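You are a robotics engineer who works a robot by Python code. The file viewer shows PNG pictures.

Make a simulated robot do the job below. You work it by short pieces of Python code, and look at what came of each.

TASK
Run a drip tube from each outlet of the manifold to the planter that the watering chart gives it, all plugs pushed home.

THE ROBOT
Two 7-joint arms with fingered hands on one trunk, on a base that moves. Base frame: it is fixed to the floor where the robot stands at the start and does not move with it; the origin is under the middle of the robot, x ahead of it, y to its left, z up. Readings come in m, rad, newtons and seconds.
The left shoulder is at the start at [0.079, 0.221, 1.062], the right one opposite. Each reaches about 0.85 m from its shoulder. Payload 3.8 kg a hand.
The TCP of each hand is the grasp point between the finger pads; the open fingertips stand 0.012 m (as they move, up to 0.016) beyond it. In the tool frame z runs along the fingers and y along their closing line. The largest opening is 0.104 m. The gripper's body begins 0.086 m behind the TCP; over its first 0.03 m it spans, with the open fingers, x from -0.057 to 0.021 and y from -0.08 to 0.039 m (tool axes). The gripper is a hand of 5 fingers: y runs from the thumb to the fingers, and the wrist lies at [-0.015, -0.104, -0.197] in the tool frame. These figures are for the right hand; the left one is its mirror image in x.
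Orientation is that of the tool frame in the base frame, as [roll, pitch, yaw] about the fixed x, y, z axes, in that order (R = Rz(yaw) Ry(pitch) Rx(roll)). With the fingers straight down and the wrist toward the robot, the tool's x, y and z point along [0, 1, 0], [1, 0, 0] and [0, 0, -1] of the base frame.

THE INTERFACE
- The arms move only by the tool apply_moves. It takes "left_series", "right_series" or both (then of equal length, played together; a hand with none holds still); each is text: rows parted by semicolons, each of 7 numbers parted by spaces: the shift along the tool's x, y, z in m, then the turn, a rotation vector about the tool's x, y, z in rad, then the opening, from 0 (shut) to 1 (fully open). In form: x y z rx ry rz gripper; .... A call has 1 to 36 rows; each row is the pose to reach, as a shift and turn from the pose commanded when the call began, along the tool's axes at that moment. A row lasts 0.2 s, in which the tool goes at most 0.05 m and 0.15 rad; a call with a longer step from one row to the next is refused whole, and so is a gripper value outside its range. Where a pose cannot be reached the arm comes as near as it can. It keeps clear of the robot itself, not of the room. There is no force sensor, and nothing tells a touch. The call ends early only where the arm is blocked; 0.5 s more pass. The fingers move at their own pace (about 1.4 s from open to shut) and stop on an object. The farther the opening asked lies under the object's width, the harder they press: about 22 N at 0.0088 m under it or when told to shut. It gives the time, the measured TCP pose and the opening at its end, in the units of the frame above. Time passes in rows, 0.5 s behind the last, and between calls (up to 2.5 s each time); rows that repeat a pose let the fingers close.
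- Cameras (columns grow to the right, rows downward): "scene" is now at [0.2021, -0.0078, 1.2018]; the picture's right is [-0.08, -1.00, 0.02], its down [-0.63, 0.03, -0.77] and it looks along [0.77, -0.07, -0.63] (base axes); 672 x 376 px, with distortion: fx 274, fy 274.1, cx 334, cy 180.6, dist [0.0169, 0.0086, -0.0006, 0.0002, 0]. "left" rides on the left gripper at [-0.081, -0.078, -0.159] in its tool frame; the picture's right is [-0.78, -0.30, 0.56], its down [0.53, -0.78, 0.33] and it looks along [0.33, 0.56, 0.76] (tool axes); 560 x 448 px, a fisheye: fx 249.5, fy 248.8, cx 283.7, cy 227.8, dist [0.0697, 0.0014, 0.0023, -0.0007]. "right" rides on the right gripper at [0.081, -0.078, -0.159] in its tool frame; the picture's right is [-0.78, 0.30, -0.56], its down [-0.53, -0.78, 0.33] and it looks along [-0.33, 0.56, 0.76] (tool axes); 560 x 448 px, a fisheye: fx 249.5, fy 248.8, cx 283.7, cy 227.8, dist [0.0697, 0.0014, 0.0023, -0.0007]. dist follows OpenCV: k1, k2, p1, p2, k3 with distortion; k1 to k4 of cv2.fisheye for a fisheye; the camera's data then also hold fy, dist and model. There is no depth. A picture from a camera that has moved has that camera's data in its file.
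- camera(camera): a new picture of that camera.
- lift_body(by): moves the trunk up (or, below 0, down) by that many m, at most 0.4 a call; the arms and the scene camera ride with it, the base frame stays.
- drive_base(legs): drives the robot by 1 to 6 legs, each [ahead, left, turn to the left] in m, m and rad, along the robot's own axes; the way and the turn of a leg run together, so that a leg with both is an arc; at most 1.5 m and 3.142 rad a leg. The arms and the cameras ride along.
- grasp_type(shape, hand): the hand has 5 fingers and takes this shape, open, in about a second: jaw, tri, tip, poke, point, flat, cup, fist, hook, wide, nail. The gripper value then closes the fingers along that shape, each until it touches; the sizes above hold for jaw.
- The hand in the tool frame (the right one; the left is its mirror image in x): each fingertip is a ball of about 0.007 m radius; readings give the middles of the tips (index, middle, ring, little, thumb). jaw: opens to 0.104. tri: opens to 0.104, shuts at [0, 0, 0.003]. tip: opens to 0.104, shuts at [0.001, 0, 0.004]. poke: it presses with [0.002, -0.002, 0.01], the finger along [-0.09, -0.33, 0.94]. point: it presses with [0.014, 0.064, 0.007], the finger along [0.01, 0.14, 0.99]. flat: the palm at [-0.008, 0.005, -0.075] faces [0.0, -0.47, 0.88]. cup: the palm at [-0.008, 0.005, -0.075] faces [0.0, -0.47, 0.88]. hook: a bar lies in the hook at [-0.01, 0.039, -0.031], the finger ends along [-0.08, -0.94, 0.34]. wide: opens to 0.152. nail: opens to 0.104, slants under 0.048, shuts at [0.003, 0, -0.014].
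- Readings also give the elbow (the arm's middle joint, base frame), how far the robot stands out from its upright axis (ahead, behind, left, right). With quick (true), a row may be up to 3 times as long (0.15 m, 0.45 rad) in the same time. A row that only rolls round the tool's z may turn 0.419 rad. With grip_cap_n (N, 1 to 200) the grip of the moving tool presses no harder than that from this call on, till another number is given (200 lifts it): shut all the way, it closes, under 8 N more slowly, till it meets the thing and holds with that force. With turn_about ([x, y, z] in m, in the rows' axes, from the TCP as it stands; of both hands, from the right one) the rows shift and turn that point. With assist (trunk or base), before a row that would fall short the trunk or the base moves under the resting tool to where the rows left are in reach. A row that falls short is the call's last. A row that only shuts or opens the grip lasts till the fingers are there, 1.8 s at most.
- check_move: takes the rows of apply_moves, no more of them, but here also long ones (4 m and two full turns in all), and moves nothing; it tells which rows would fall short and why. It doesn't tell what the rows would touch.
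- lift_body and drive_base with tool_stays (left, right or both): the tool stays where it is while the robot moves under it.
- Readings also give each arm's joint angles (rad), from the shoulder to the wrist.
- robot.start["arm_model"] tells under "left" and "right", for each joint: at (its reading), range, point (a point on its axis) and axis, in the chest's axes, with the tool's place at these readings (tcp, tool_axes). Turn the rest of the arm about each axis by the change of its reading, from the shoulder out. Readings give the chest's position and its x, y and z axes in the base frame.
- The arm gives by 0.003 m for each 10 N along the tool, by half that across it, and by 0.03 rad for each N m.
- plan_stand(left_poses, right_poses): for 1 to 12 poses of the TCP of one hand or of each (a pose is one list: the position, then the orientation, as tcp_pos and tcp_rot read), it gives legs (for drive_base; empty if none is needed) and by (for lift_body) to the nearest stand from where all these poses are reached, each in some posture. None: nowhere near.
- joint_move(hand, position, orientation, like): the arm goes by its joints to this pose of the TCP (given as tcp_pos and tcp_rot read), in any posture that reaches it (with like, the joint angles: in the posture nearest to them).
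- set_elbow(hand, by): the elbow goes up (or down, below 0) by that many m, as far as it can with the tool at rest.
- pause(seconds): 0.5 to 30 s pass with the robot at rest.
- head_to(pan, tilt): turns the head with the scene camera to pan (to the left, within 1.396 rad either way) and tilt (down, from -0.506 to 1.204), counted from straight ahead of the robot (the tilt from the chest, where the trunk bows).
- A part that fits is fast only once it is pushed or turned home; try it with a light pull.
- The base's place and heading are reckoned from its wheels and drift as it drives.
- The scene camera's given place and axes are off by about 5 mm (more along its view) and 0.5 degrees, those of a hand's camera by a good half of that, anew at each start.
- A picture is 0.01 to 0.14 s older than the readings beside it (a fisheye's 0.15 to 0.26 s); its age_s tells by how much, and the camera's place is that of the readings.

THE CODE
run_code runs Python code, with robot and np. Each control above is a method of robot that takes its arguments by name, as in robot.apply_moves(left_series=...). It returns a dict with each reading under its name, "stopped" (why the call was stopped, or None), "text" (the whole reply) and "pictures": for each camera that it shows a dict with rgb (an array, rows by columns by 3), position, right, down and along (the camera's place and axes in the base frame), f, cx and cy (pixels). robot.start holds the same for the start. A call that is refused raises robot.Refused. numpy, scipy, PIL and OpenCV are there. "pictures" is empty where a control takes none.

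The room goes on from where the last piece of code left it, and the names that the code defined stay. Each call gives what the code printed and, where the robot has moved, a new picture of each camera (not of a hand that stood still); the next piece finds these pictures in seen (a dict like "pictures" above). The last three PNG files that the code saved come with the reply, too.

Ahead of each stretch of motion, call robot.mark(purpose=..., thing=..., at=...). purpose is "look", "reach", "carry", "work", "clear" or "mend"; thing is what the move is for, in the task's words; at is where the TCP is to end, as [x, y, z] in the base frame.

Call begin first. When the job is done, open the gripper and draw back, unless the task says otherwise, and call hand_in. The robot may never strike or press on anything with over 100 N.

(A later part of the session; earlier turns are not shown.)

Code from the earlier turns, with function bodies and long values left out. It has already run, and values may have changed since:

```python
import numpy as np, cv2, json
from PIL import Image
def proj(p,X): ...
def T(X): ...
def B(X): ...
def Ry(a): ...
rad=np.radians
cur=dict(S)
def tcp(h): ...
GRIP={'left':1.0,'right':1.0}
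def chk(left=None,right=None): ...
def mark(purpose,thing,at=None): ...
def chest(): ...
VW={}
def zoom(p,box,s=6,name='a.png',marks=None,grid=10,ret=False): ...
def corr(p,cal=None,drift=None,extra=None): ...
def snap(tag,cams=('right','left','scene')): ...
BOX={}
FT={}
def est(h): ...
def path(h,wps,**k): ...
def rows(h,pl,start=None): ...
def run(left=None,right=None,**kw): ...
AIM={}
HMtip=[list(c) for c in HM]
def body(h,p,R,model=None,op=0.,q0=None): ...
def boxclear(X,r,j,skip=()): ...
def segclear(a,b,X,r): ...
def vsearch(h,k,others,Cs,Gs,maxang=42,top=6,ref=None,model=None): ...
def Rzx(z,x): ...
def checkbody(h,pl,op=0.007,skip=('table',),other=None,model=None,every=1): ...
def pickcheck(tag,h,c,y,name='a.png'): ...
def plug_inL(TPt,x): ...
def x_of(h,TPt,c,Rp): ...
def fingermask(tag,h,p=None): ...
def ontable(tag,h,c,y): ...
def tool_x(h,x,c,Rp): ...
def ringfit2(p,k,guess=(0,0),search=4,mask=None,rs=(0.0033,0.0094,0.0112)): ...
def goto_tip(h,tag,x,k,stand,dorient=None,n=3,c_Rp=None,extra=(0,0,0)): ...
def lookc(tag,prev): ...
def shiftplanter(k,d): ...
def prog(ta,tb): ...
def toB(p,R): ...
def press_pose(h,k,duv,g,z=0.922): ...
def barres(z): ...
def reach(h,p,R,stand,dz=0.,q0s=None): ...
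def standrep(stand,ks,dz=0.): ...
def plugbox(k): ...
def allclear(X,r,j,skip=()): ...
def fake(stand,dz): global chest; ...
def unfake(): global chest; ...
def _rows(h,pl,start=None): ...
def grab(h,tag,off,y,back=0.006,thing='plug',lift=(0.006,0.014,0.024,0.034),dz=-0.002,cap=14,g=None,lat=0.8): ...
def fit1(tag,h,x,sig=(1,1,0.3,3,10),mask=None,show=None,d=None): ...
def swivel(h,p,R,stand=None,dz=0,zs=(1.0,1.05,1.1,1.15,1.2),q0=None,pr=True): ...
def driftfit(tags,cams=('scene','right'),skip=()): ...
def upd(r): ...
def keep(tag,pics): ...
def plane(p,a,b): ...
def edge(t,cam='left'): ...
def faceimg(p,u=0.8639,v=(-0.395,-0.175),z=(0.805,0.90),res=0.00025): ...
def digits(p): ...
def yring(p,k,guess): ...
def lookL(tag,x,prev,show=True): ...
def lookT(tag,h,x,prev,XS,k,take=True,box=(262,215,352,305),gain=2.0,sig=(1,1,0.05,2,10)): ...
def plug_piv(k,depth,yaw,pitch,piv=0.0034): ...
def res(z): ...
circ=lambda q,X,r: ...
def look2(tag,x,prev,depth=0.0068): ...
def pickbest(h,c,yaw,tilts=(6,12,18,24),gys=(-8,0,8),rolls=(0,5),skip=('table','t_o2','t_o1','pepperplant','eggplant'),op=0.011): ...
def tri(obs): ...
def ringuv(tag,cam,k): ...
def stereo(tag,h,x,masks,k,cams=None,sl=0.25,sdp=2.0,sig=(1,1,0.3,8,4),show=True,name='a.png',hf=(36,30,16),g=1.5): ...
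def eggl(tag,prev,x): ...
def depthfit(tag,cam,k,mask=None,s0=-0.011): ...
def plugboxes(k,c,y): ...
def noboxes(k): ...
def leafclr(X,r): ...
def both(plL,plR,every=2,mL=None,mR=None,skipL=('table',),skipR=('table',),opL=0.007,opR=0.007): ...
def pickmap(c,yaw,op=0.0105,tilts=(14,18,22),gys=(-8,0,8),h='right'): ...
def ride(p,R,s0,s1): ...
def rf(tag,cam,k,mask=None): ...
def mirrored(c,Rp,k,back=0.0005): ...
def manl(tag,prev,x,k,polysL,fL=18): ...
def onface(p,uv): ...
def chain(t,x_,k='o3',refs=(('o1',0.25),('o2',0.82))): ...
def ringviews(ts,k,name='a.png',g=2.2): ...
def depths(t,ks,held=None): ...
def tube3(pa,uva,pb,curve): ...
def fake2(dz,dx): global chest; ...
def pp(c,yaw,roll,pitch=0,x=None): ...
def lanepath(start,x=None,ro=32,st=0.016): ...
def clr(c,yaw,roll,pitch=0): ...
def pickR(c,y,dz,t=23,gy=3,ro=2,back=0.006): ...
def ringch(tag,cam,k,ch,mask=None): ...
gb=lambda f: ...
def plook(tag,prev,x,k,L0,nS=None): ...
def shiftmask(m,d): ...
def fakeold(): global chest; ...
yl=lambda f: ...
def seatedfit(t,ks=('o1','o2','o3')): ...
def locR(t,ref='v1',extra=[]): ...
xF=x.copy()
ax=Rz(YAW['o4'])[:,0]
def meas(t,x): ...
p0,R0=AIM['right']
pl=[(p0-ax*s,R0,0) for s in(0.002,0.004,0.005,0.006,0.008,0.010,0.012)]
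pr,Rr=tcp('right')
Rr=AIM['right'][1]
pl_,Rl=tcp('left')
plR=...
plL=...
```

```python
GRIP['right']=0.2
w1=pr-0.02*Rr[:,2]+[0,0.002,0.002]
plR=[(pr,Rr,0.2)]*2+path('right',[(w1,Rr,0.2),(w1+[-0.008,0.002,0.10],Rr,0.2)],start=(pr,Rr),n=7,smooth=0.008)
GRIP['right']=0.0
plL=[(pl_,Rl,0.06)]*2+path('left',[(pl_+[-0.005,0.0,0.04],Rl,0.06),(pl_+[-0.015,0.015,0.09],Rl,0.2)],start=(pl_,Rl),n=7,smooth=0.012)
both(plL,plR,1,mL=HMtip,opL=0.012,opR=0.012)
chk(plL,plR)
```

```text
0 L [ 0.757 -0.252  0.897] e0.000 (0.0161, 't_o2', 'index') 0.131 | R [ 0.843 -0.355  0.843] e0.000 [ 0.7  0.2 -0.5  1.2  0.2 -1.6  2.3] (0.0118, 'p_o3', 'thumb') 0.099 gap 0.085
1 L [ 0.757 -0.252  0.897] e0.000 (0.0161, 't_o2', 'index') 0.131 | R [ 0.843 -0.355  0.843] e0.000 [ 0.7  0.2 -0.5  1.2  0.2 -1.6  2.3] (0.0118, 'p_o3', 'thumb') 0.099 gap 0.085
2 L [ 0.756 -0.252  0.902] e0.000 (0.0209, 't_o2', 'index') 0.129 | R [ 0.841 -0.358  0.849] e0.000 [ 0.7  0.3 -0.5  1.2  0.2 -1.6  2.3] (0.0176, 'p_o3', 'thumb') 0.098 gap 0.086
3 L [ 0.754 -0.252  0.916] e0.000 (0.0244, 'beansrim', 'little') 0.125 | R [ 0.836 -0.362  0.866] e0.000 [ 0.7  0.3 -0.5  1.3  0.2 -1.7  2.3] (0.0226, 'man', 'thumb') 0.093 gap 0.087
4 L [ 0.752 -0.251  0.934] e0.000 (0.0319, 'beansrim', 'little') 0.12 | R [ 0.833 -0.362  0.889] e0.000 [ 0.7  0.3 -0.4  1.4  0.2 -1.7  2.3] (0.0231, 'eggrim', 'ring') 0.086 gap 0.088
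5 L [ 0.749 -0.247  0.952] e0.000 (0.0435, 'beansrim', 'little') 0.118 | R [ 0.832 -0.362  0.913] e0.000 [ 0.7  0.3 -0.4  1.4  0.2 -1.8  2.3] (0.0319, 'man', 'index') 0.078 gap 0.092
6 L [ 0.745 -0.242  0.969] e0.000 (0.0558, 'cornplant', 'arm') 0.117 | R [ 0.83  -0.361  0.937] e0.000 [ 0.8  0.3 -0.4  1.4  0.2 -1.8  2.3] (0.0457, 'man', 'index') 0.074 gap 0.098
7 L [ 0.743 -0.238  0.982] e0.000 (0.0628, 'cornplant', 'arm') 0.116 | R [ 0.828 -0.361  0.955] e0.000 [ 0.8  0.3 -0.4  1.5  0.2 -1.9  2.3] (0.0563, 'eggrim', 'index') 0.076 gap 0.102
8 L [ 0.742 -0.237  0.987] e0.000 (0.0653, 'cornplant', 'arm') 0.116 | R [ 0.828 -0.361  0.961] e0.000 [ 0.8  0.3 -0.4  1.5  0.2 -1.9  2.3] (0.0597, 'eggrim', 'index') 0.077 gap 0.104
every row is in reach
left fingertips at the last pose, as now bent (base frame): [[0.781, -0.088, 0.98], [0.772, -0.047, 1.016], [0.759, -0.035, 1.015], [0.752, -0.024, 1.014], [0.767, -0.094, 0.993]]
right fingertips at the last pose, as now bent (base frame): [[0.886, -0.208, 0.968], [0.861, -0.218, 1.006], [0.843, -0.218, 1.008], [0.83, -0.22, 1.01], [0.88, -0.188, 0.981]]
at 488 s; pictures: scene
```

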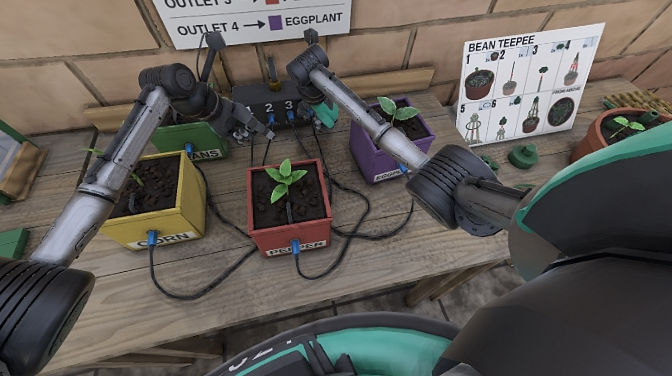

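```python
mark('clear','drip tube plug in outlet 4',plR[-1][0]);run(left=plL,right=plR,grip_cap_n=14)
snap('w1');FT['w1']={a:np.array(cur[a+'_fingertips']) for a in('left','right')}
ims=[]
for cam,f_ in(('right',90),('left',70)):
    p=corr(VW['w1'][cam],extra=np.zeros(6));u=np.round(proj(p,B(np.array([0.85,-0.285,0.854])))).astype(int)
    ims.append(cv2.resize(zoom(dict(p,rgb=np.clip(p['rgb']*1.5,0,255).astype(np.uint8)),(u[0]-f_,u[1]-f_,u[0]+f_,u[1]+f_),900//(2*f_),ret=True),(900,900)))
Image.fromarray(np.hstack(ims)).save('b.png')
```

```text
left t=490.9 p=[ 0.7409 -0.2367  0.9889] gap=0.0191 q=[0.929, 0.15, -0.674, 1.335, 0.929, -1.515, 1.248] err=[-0.8091  0.0174  2.    ] rerr=[0.0013 0.0001 0.0005]
  tips [-0.0004, 0.0167, 0.0045] [0.0003, -0.0184, 0.0036]
right t=490.9 p=[ 0.828  -0.3619  0.9614] gap=0.0201 q=[0.784, 0.284, -0.414, 1.478, 0.243, -1.899, 2.285] err=[ 0.2885 -1.3114 -0.0583] rerr=[-0.0002 -0.0025 -0.0017]
  tips [0.0038, 0.0168, -0.0131] [0.0025, -0.017, -0.0154]
at 491 s; pictures: scene, right, left, b.png
```

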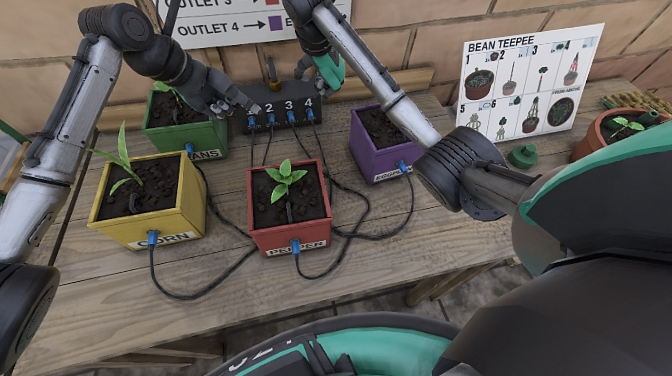

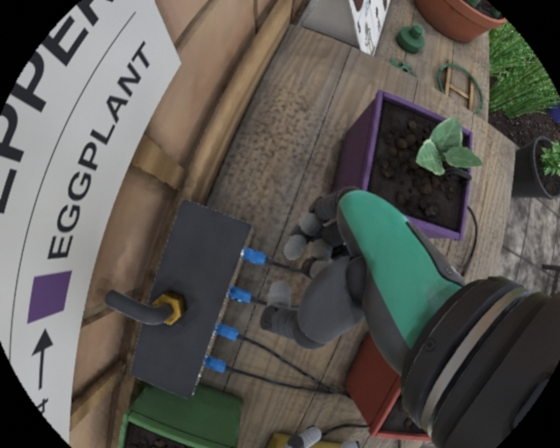

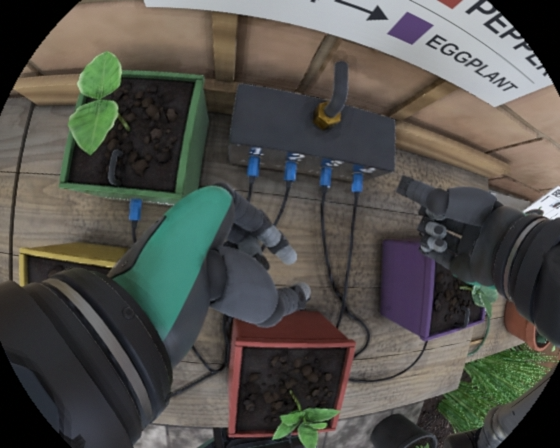

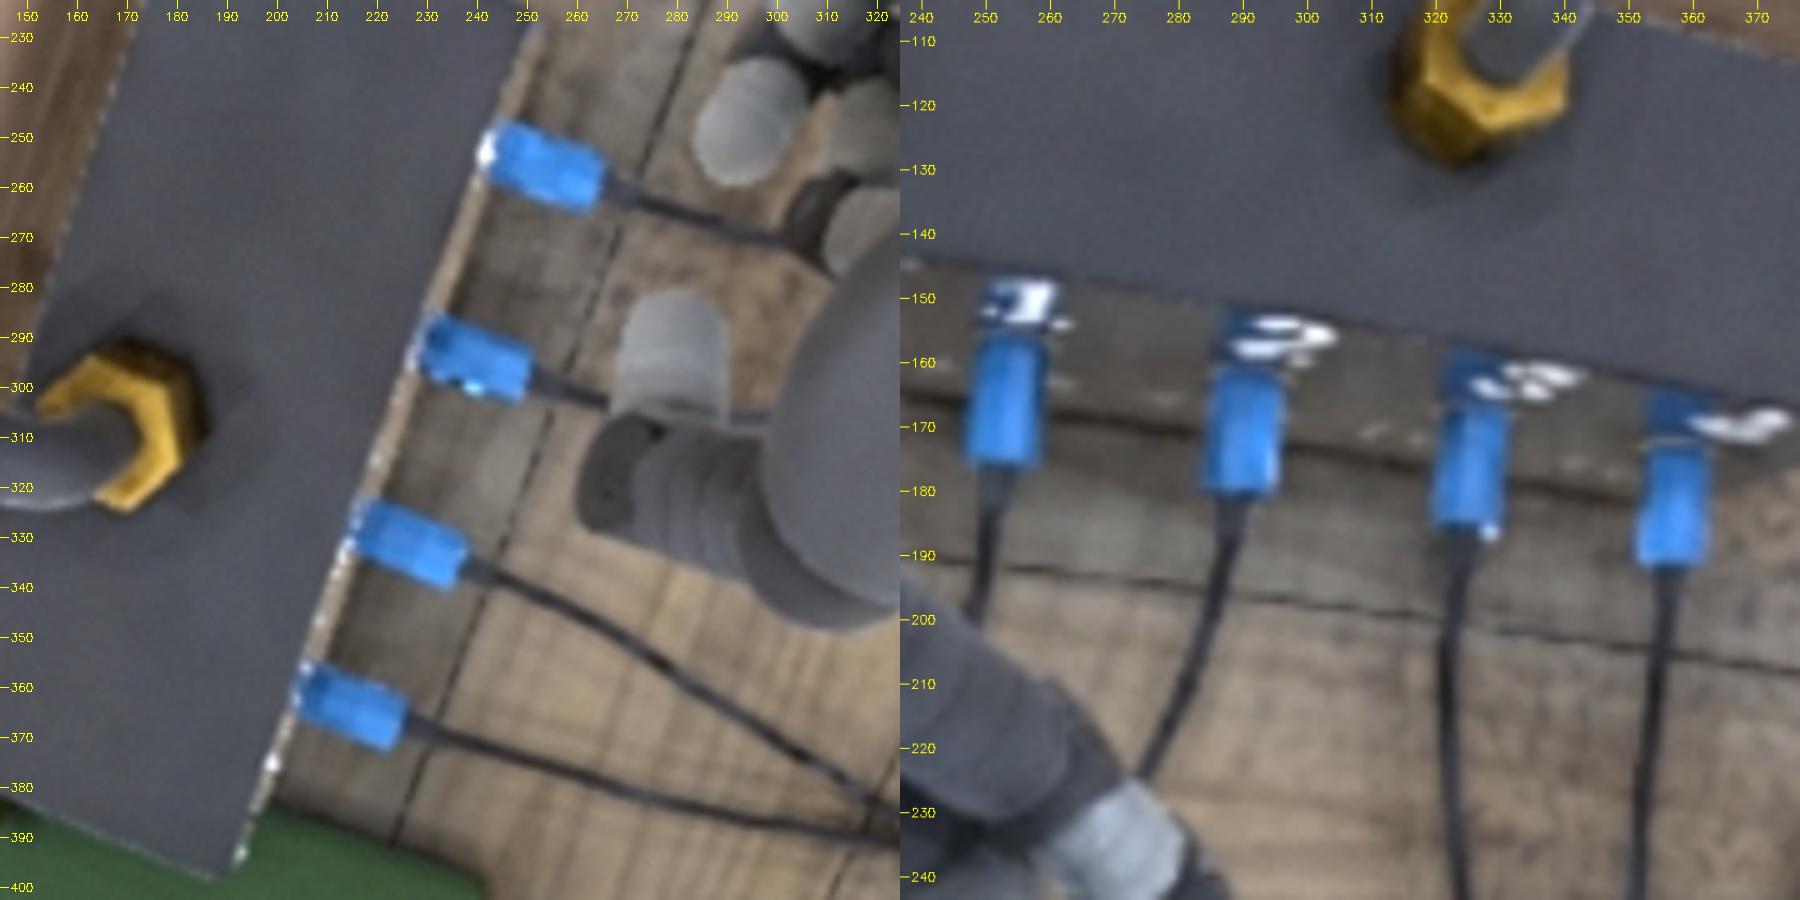

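```python
p=VW['w1']['scene'];ims=[]
for u in((189,149),(152,238),(295,246),(403,168)):
    ims.append(zoom(dict(p,rgb=np.clip(p['rgb']*1.4,0,255).astype(np.uint8)),(u[0]-20,u[1]-20,u[0]+20,u[1]+20),11,ret=True))
Image.fromarray(np.hstack(ims)).save('a.png')
zoom(dict(p,rgb=np.clip(p['rgb']*1.3,0,255).astype(np.uint8)),(120,85,450,315),5,name='b.png')
for h in('left','right'): print(h,tcp(h)[0],T(cur[h+'_elbow']),cur[h+'_joint angles'])
print([ (j['range']) for j in robot.start['arm_model']['right']['joints']] if 'joints' in robot.start['arm_model']['right'] else robot.start['arm_model']['right'])
```

```text
left [ 0.7409 -0.2367  0.9889] [0.4188 0.0217 1.0706] [0.929, 0.15, -0.674, 1.335, 0.929, -1.515, 1.248]
right [ 0.828  -0.3619  0.9614] [ 0.4857 -0.5142  1.0433] [0.784, 0.284, -0.414, 1.478, 0.243, -1.899, 2.285]
{'at': [1.61216, 1.34617, -0.31189, 1.7298, 1.45892, -2.0101, 0.24766], 'range': [[-1.15192, 2.96706], [-0.40143, 2.56563], [-2.56563, 2.56563], [0.03491, 2.51327], [-2.86234, 2.86234], [-2.00713, 2.00713], [-3.00197, 3.00197]], 'point': [[0.0396, -0.1519, 0.0002], [0.0396, -0.221, 0.0002], [0.0591, -0.3064, 0.001], [0.1123, -0.5036, 0.0315], [0.1431, -0.5085, 0.1359], [0.1924, -0.459, 0.3478], [0.2351, -0.459, 0.3132]], 'axis': [[0.0, -1.0, 0.0001], [0.0417, -0.0001, -0.9991], [0.2225, -0.9749, 0.0094], [-0.9398, -0.2119, 0.2679], [0.2207, 0.2219, 0.9498], [0.1542, -0.9695, 0.1907], [0.7778, 0.0001, -0.6285]], 'slides': [False, False, False, False, False, False, False], 'tcp': [0.3416, -0.444, 0.1818], 'tool_axes': [[-0.0001, 1.0, -0.0001], [0.97, 0.0002, 0.2429], [0.2429, -0.0001, -0.97]]}
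at 491 s; pictures: a.png, b.png
```

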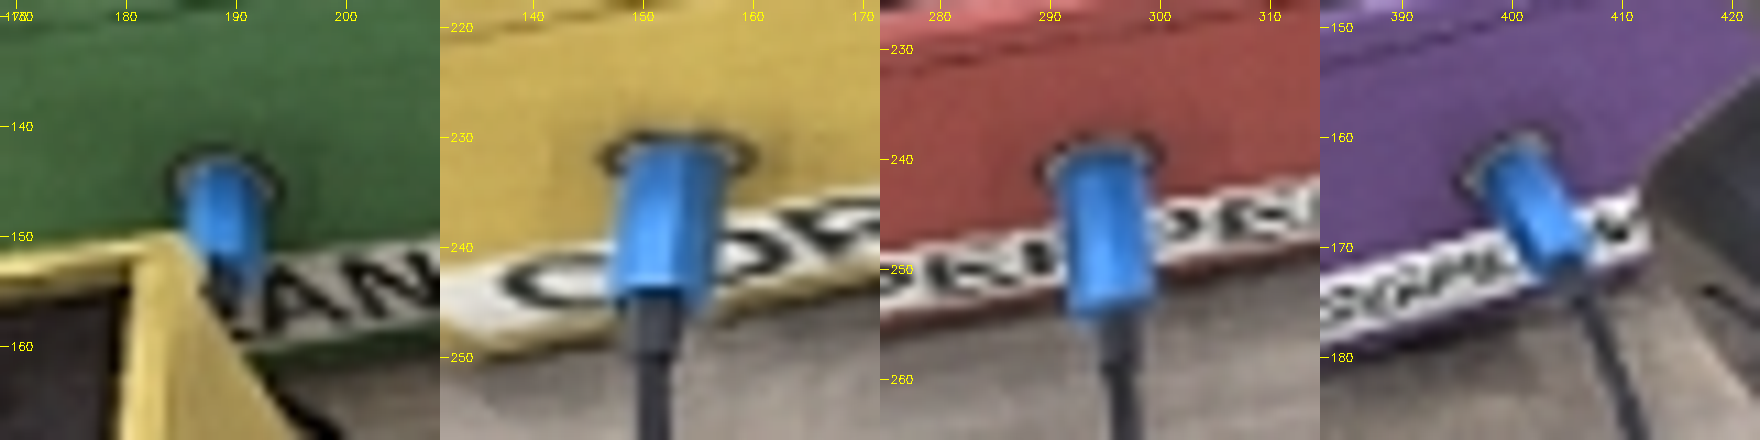

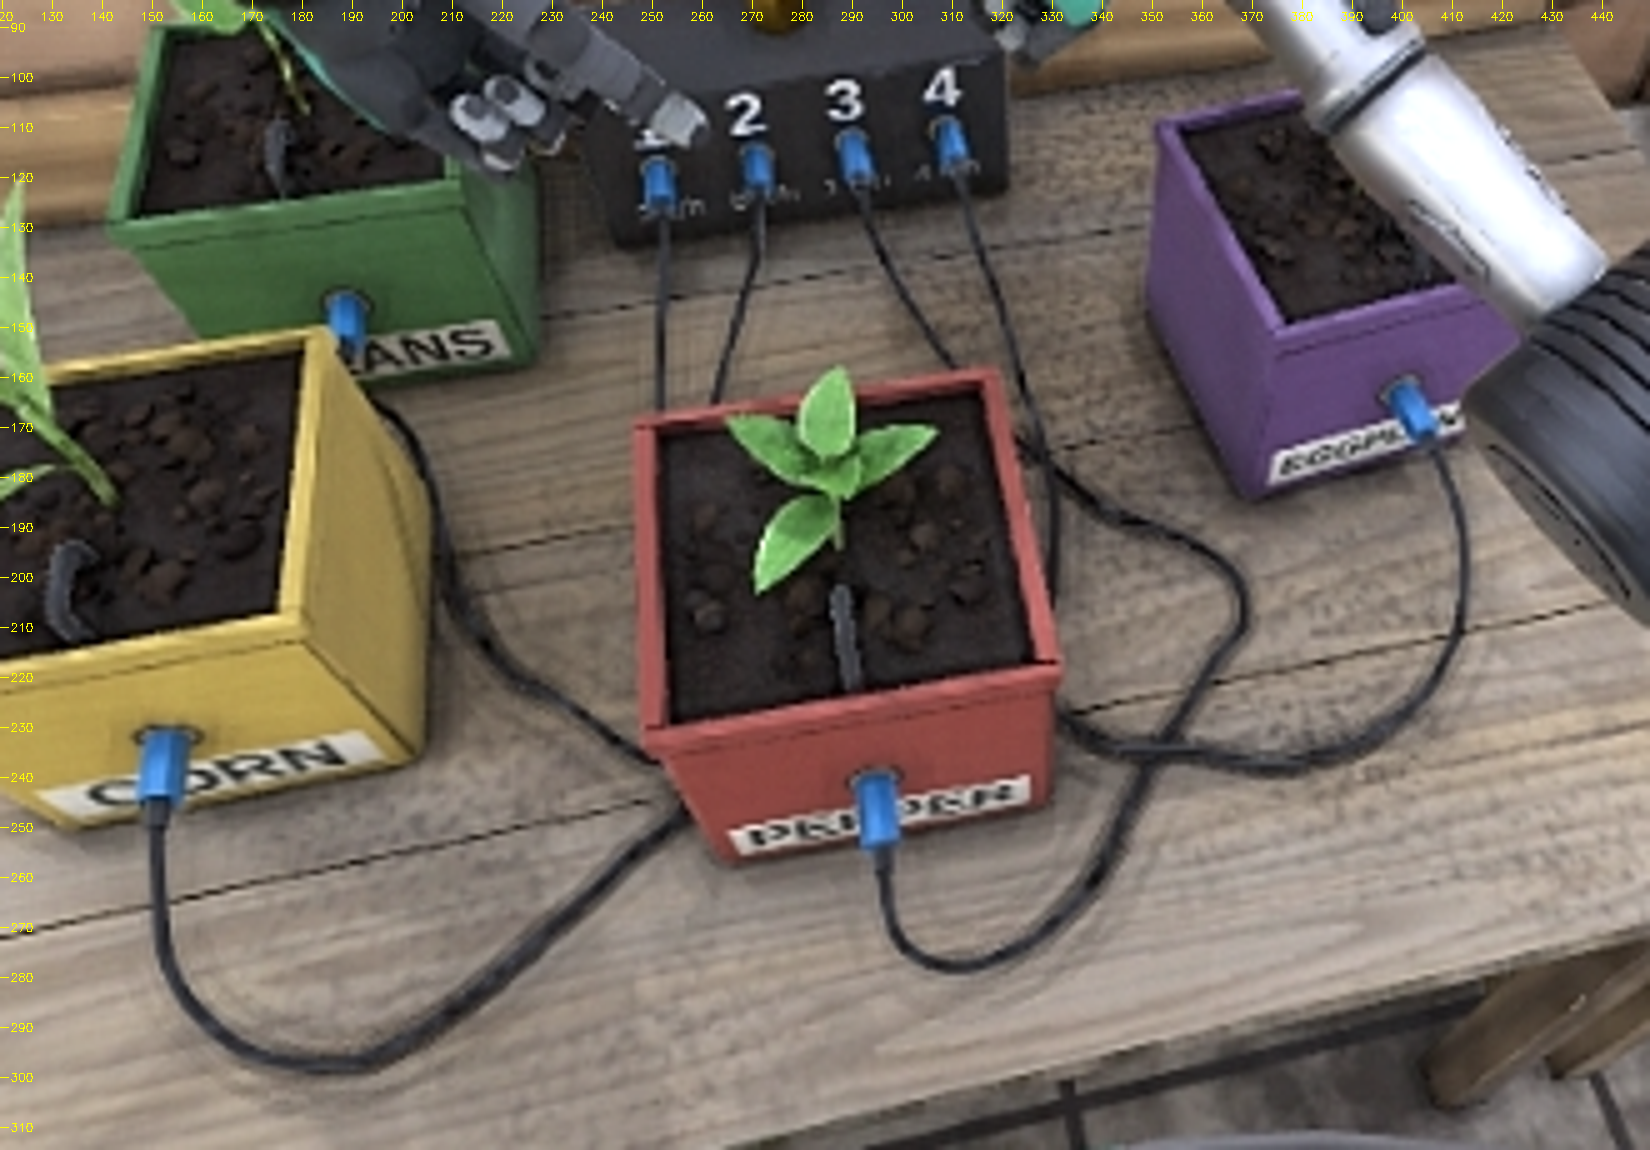

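```python
Image.fromarray(robot.start['pictures']['scene']['rgb']).resize((1344,752),Image.LANCZOS).save('a.png')
print({k:(np.round(v[0],3).tolist(),np.round(v[1],3).tolist()) for k,v in BOX.items()})
p=VW['w1']['right'];print(T(p['position']))
```

```text
{'corn': ([0.65, -0.015, 0.862], [0.066, 0.066, 0.062]), 'cornrim': ([0.649, -0.015, 0.919], [0.07, 0.07, 0.007]), 'cornplant': ([0.665, -0.01, 0.98], [0.052, 0.022, 0.055]), 'pepper': ([0.575, -0.271, 0.862], [0.066, 0.066, 0.062]), 'pepperrim': ([0.575, -0.271, 0.919], [0.07, 0.07, 0.007]), 'pepperplant': ([0.574, -0.271, 0.965], [0.04, 0.04, 0.04]), 'egg': ([0.71, -0.523, 0.862], [0.066, 0.066, 0.062]), 'eggrim': ([0.71, -0.523, 0.919], [0.07, 0.07, 0.007]), 'eggplant': ([0.709, -0.523, 0.965], [0.04, 0.04, 0.04]), 'beans': ([0.861, -0.066, 0.862], [0.066, 0.066, 0.062]), 'beansrim': ([0.861, -0.066, 0.919], [0.07, 0.07, 0.007]), 'beansplant': ([0.861, -0.066, 0.993], [0.045, 0.025, 0.01]), 'man': ([0.903, -0.284, 0.849], [0.039, 0.106, 0.048]), 'valve': ([0.909, -0.284, 0.94], [0.015, 0.015, 0.04]), 'table': ([0.7, -0.2, 0.752], [0.29, 1.2, 0.05]), 'wall': ([1.0, -0.2, 1.0], [0.055, 1.2, 0.6]), 'frame': ([0.576, 0.454, 0.81], [0.12, 0.21, 0.01]), 'frames': ([0.84, 0.5, 0.88], [0.08, 0.21, 0.1]), 'p_o1': ([0.848, -0.21, 0.854], [0.016, 0.006, 0.006]), 'p_beans': ([0.778, -0.066, 0.862], [0.016, 0.006, 0.006]), 'p_corn': ([0.553, -0.016, 0.862], [0.03, 0.007, 0.007]), 't_o1': ([0.805, -0.208, 0.848], [0.03, 0.003, 0.008]), 'p_o2': ([0.848, -0.26, 0.854], [0.016, 0.006, 0.006]), 't_o2': ([0.775, -0.244, 0.848], [0.06, 0.004, 0.01]), 'p_egg': ([0.626, -0.531, 0.862], [0.016, 0.006, 0.006]), 'p_o3': ([0.848, -0.309, 0.854], [0.016, 0.006, 0.006]), 'p_pep': ([0.492, -0.268, 0.862], [0.016, 0.006, 0.006]), 't_o3': ([0.785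, -0.315, 0.845], [0.048, 0.004, 0.012])}
[ 0.85   -0.3832  1.1544]
at 491 s; pictures: a.png
```

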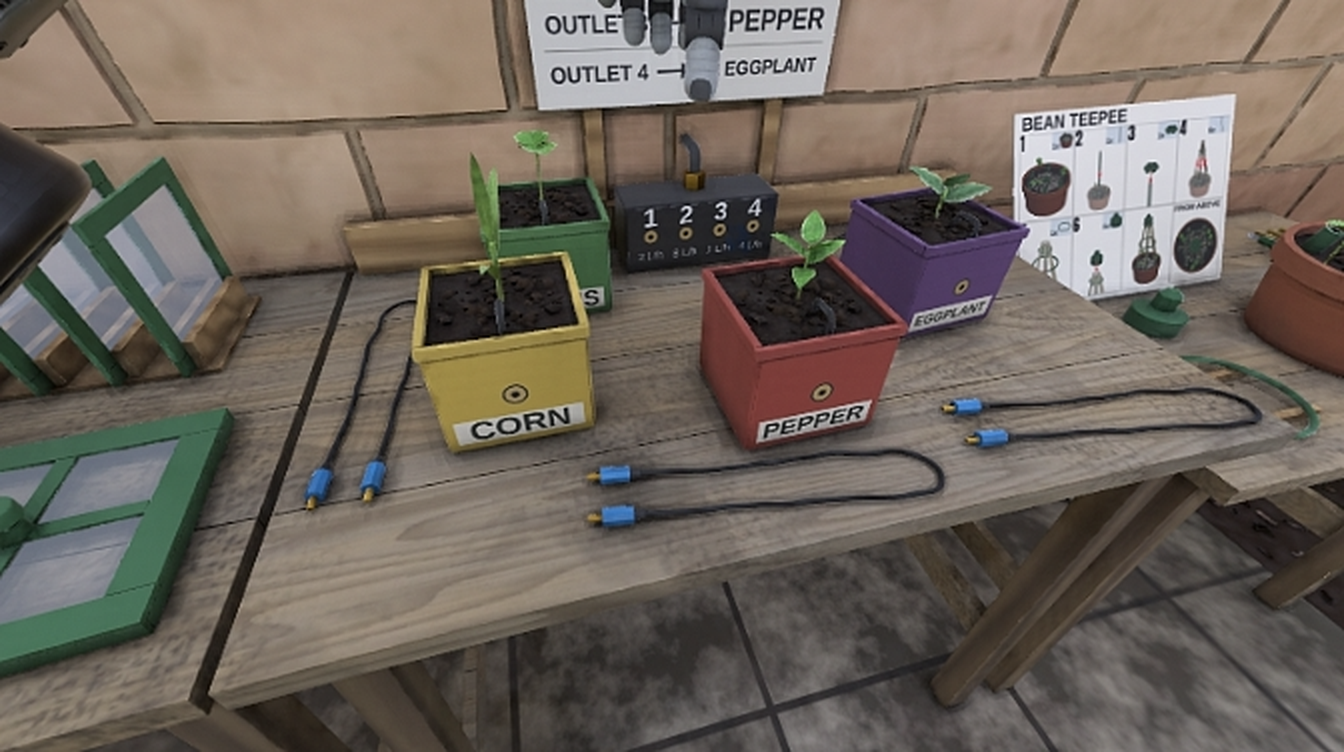

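```python
pr,Rr=est('right');pl_,Rl=est('left')
Rr2=Ry(rad(-32))@Rr;Rl2=Ry(rad(-25))@Rl
plR=path('right',[(pr+[-0.015,0,0.10],Ry(rad(-16))@Rr,0.6),(np.array([0.68,-0.42,1.16]),Rr2,1.0)],n=13,smooth=0.03)
plL=path('left',[(pl_+[-0.015,0.01,0.09],Ry(rad(-12))@Rl,0.6),(np.array([0.64,-0.13,1.17]),Rl2,1.0)],n=13,smooth=0.03)
both(plL,plR,2,mL=HMtip,opL=0.05,opR=0.05)
chk(plL,plR)
```

```text
0 L [ 0.741 -0.236  0.993] e0.000 (0.0685, 'cornplant', 'arm') 0.097 | R [ 0.827 -0.361  0.968] e0.000 [ 0.8  0.3 -0.4  1.5  0.2 -1.9  2.3] (0.0478, 'eggrim', 'index') 0.078 gap 0.093
2 L [ 0.734 -0.231  1.032] e0.000 (0.086, 'beansplant', 'ring') 0.107 | R [ 0.82  -0.361  1.012] e0.000 [ 0.8  0.3 -0.4  1.7  0.2 -1.9  2.3] (0.0723, 'eggrim', 'index') 0.085 gap 0.094
4 L [ 0.722 -0.221  1.072] e0.000 (0.0985, 'cornplant', 'little') 0.125 | R [ 0.805 -0.365  1.056] e0.000 [ 0.7  0.4 -0.4  1.8  0.2 -2.   2.3] (0.1066, 'eggrim', 'index') 0.096 gap 0.102
6 L [ 0.702 -0.199  1.103] e0.000 (0.1007, 'cornplant', 'little') 0.145 | R [ 0.775 -0.378  1.089] e0.004 [ 0.7  0.4 -0.4  2.   0.2 -2.   2.4] (0.1341, 'eggrim', 'index') 0.099 gap 0.13
8 L [ 0.678 -0.172  1.13 ] e0.000 (0.1085, 'cornplant', 'little') 0.171 | R [ 0.737 -0.394  1.117] e0.002 [ 0.8  0.7 -0.5  2.2  0.4 -2.   2.6] (0.1625, 'eggrim', 'index') 0.113 gap 0.159
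10 L [ 0.653 -0.144  1.156] e0.000 (0.1179, 'cornplant', 'little') 0.201 | R [ 0.7   -0.411  1.145] e0.000 [ 0.8  0.9 -0.5  2.4  0.6 -2.   2.8] (0.1908, 'eggrim', 'index') 0.14 gap 0.192
12 L [ 0.64 -0.13  1.17] e0.000 (0.1257, 'cornplant', 'little') 0.218 | R [ 0.68 -0.42  1.16] e0.003 [ 0.8  1.  -0.5  2.5  0.6 -2.   2.8] (0.2057, 'eggrim', 'index') 0.153 gap 0.211
right hand would fall short: row 13 (row 13: joint 4, 6 at its end (1 is at the shoulder); short by 0.003 m and 0.0 rad; the last pose is in reach with the trunk moved by -0.05 m; with assist the robot looks for a place from which the rows are in reach)
left fingertips at the last pose, as now bent (base frame): [[0.67, 0.002, 1.165], [0.639, 0.035, 1.198], [0.628, 0.049, 1.193], [0.621, 0.059, 1.19], [0.639, -0.012, 1.173]]
right fingertips at the last pose, as now bent (base frame): [[0.75, -0.3, 1.161], [0.713, -0.302, 1.179], [0.696, -0.303, 1.172], [0.683, -0.306, 1.168], [0.735, -0.273, 1.177]]
at 491 s; pictures: scene
```

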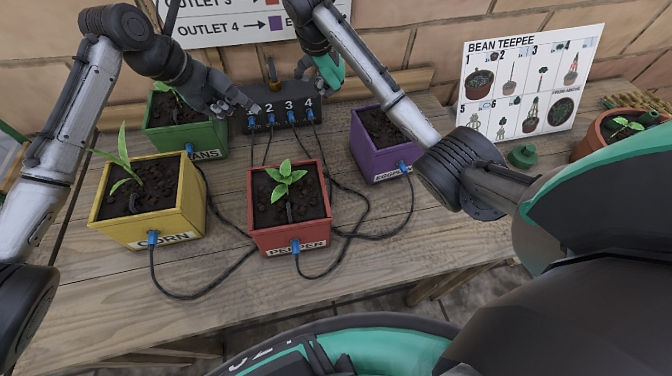

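```python
Rr2=Ry(rad(-38))@Rr
plR=path('right',[(pr+[-0.008,0,0.10],Ry(rad(-22))@Rr,0.6),(np.array([0.735,-0.42,1.15]),Rr2,1.0)],n=12,smooth=0.03)
plL=path('left',[(pl_+[-0.015,0.01,0.09],Ry(rad(-12))@Rl,0.6),(np.array([0.66,-0.15,1.17]),Rl2,1.0)],n=12,smooth=0.03)
both(plL,plR,2,mL=HMtip,opL=0.05,opR=0.05)
txt=robot.check_move(left_series=rows('left',plL),right_series=rows('right',plR))['text'];print(txt)
if txt.startswith('every row is in reach'):
    mark('clear','hands clear of the drip tubes',plR[-1][0]);run(left=plL,right=plR)
    snap('w2')
```

```text
0 L [ 0.741 -0.236  0.993] e0.000 (0.0685, 'cornplant', 'arm') 0.097 | R [ 0.827 -0.361  0.967] e0.000 [ 0.8  0.3 -0.4  1.5  0.2 -1.9  2.3] (0.0479, 'eggrim', 'index') 0.078 gap 0.092
2 L [ 0.734 -0.231  1.032] e0.000 (0.0862, 'beansplant', 'ring') 0.107 | R [ 0.824 -0.361  1.003] e0.000 [ 0.7  0.3 -0.4  1.7  0.2 -1.9  2.3] (0.0687, 'eggrim', 'index') 0.087 gap 0.09
4 L [ 0.723 -0.221  1.074] e0.000 (0.1, 'cornplant', 'little') 0.127 | R [ 0.819 -0.362  1.044] e0.000 [ 0.7  0.4 -0.4  1.8  0.1 -1.9  2.4] (0.1004, 'eggrim', 'index') 0.098 gap 0.094
6 L [ 0.704 -0.201  1.108] e0.000 (0.1056, 'cornplant', 'little') 0.149 | R [ 0.8   -0.375  1.081] e0.000 [ 0.7  0.4 -0.4  2.   0.1 -1.9  2.4] (0.1293, 'eggrim', 'index') 0.106 gap 0.121
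8 L [ 0.683 -0.176  1.139] e0.000 (0.1182, 'cornplant', 'little') 0.176 | R [ 0.768 -0.397  1.115] e0.000 [ 0.6  0.5 -0.3  2.2  0.1 -1.9  2.4] (0.1586, 'eggrim', 'arm') 0.117 gap 0.164
10 L [ 0.663 -0.153  1.166] e0.000 (0.1305, 'cornplant', 'little') 0.205 | R [ 0.739 -0.417  1.146] e0.000 [ 0.5  0.6 -0.3  2.4  0.1 -1.9  2.4] (0.175, 'eggrim', 'arm') 0.139 gap 0.199
11 L [ 0.66 -0.15  1.17] e0.000 (0.1327, 'cornplant', 'little') 0.21 | R [ 0.735 -0.42   1.15 ] e0.000 [ 0.5  0.6 -0.2  2.4  0.1 -1.9  2.4] (0.1776, 'eggrim', 'arm') 0.143 gap 0.203
every row is in reach
left fingertips at the last pose, as now bent (base frame): [[0.694, -0.014, 1.165], [0.663, 0.019, 1.198], [0.652, 0.033, 1.193], [0.645, 0.044, 1.19], [0.663, -0.027, 1.174]]
right fingertips at the last pose, as now bent (base frame): [[0.804, -0.29, 1.151], [0.765, -0.292, 1.165], [0.749, -0.293, 1.156], [0.737, -0.295, 1.15], [0.787, -0.263, 1.165]]
left t=493.8 p=[ 0.6581 -0.1498  1.1716] gap=0.0964 q=[0.899, 0.534, -0.438, 2.054, 1.075, -1.587, 1.361] err=[-1.9095  0.2451  1.6   ] rerr=[-0.0034 -0.0014 -0.0039]
  tips [-0.0018, 0.0562, 0.0028] [-0.0006, -0.0591, 0.0017]
right t=493.8 p=[ 0.7364 -0.4255  1.1494] gap=0.0889 q=[0.489, 0.599, -0.23, 2.402, 0.131, -1.897, 2.412] err=[ 1.3601 -5.5324 -0.6   ] rerr=[-0.0038 -0.0022  0.0024]
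  tips [0.0007, 0.0577, 0.0021] [-0.0001, -0.0587, 0.0013]
at 495 s; pictures: scene, right, left
```

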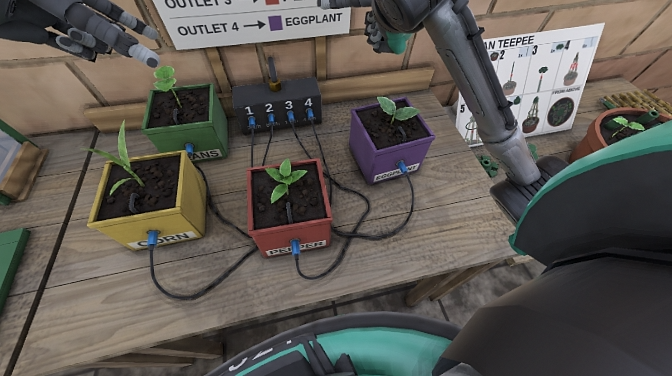

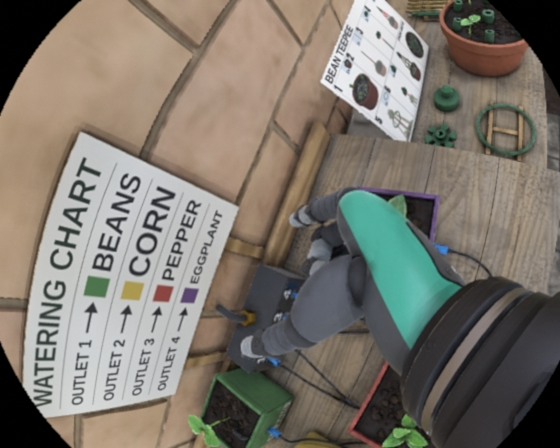

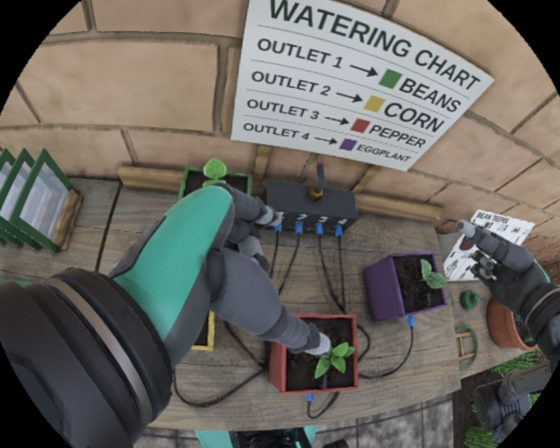

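```python
rowsI=[]
for tg in('w1','w2'):
    p=VW[tg]['scene'];ims=[]
    for u in((189,149),(152,238),(295,246),(403,168),(262,118),(300,114)):
        ims.append(zoom(dict(p,rgb=np.clip(p['rgb']*1.4,0,255).astype(np.uint8)),(u[0]-19,u[1]-19,u[0]+19,u[1]+19),8,ret=True))
    rowsI.append(np.hstack(ims))
Image.fromarray(np.vstack(rowsI)).save('a.png')
```

```text
at 495 s; pictures: a.png
```

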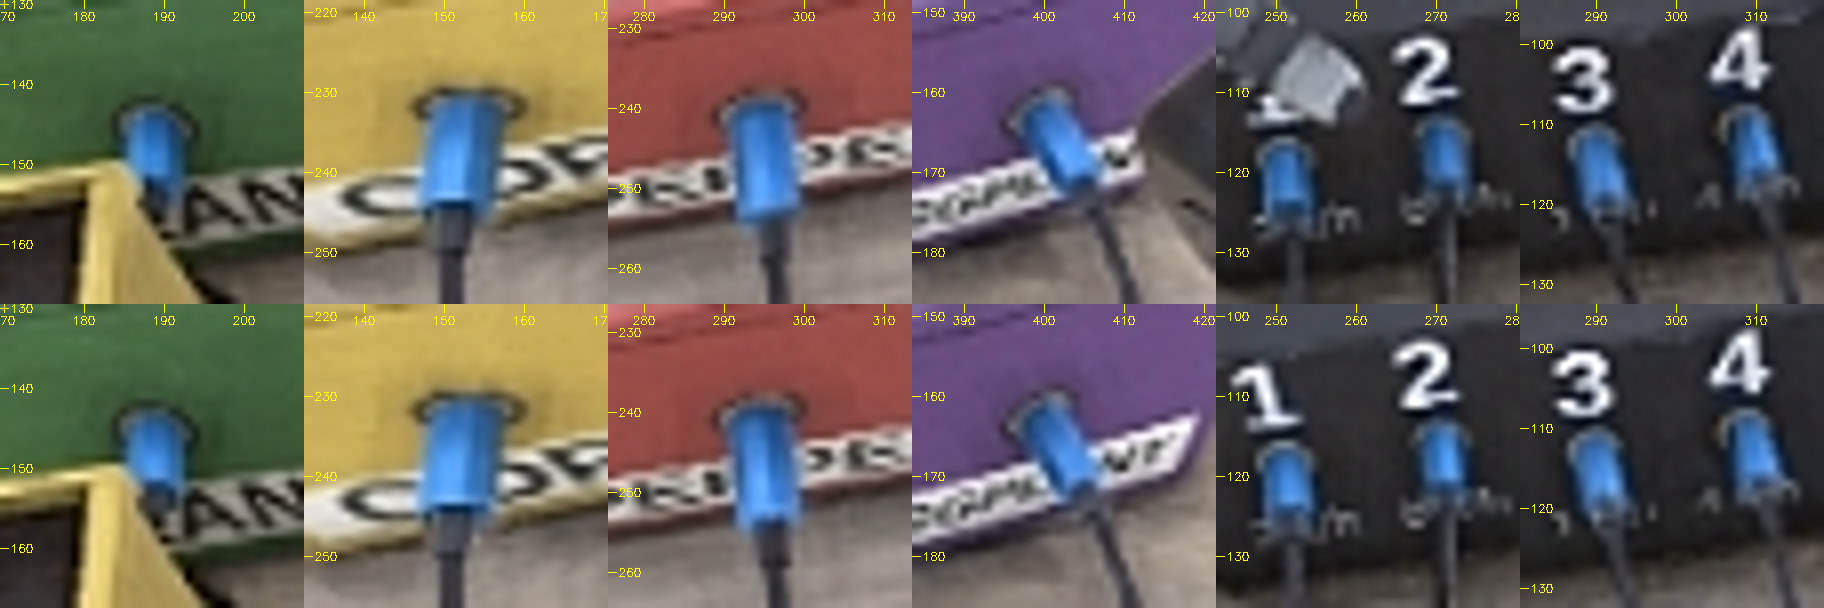

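Request:
hand_in()

```text
Handed in.
```

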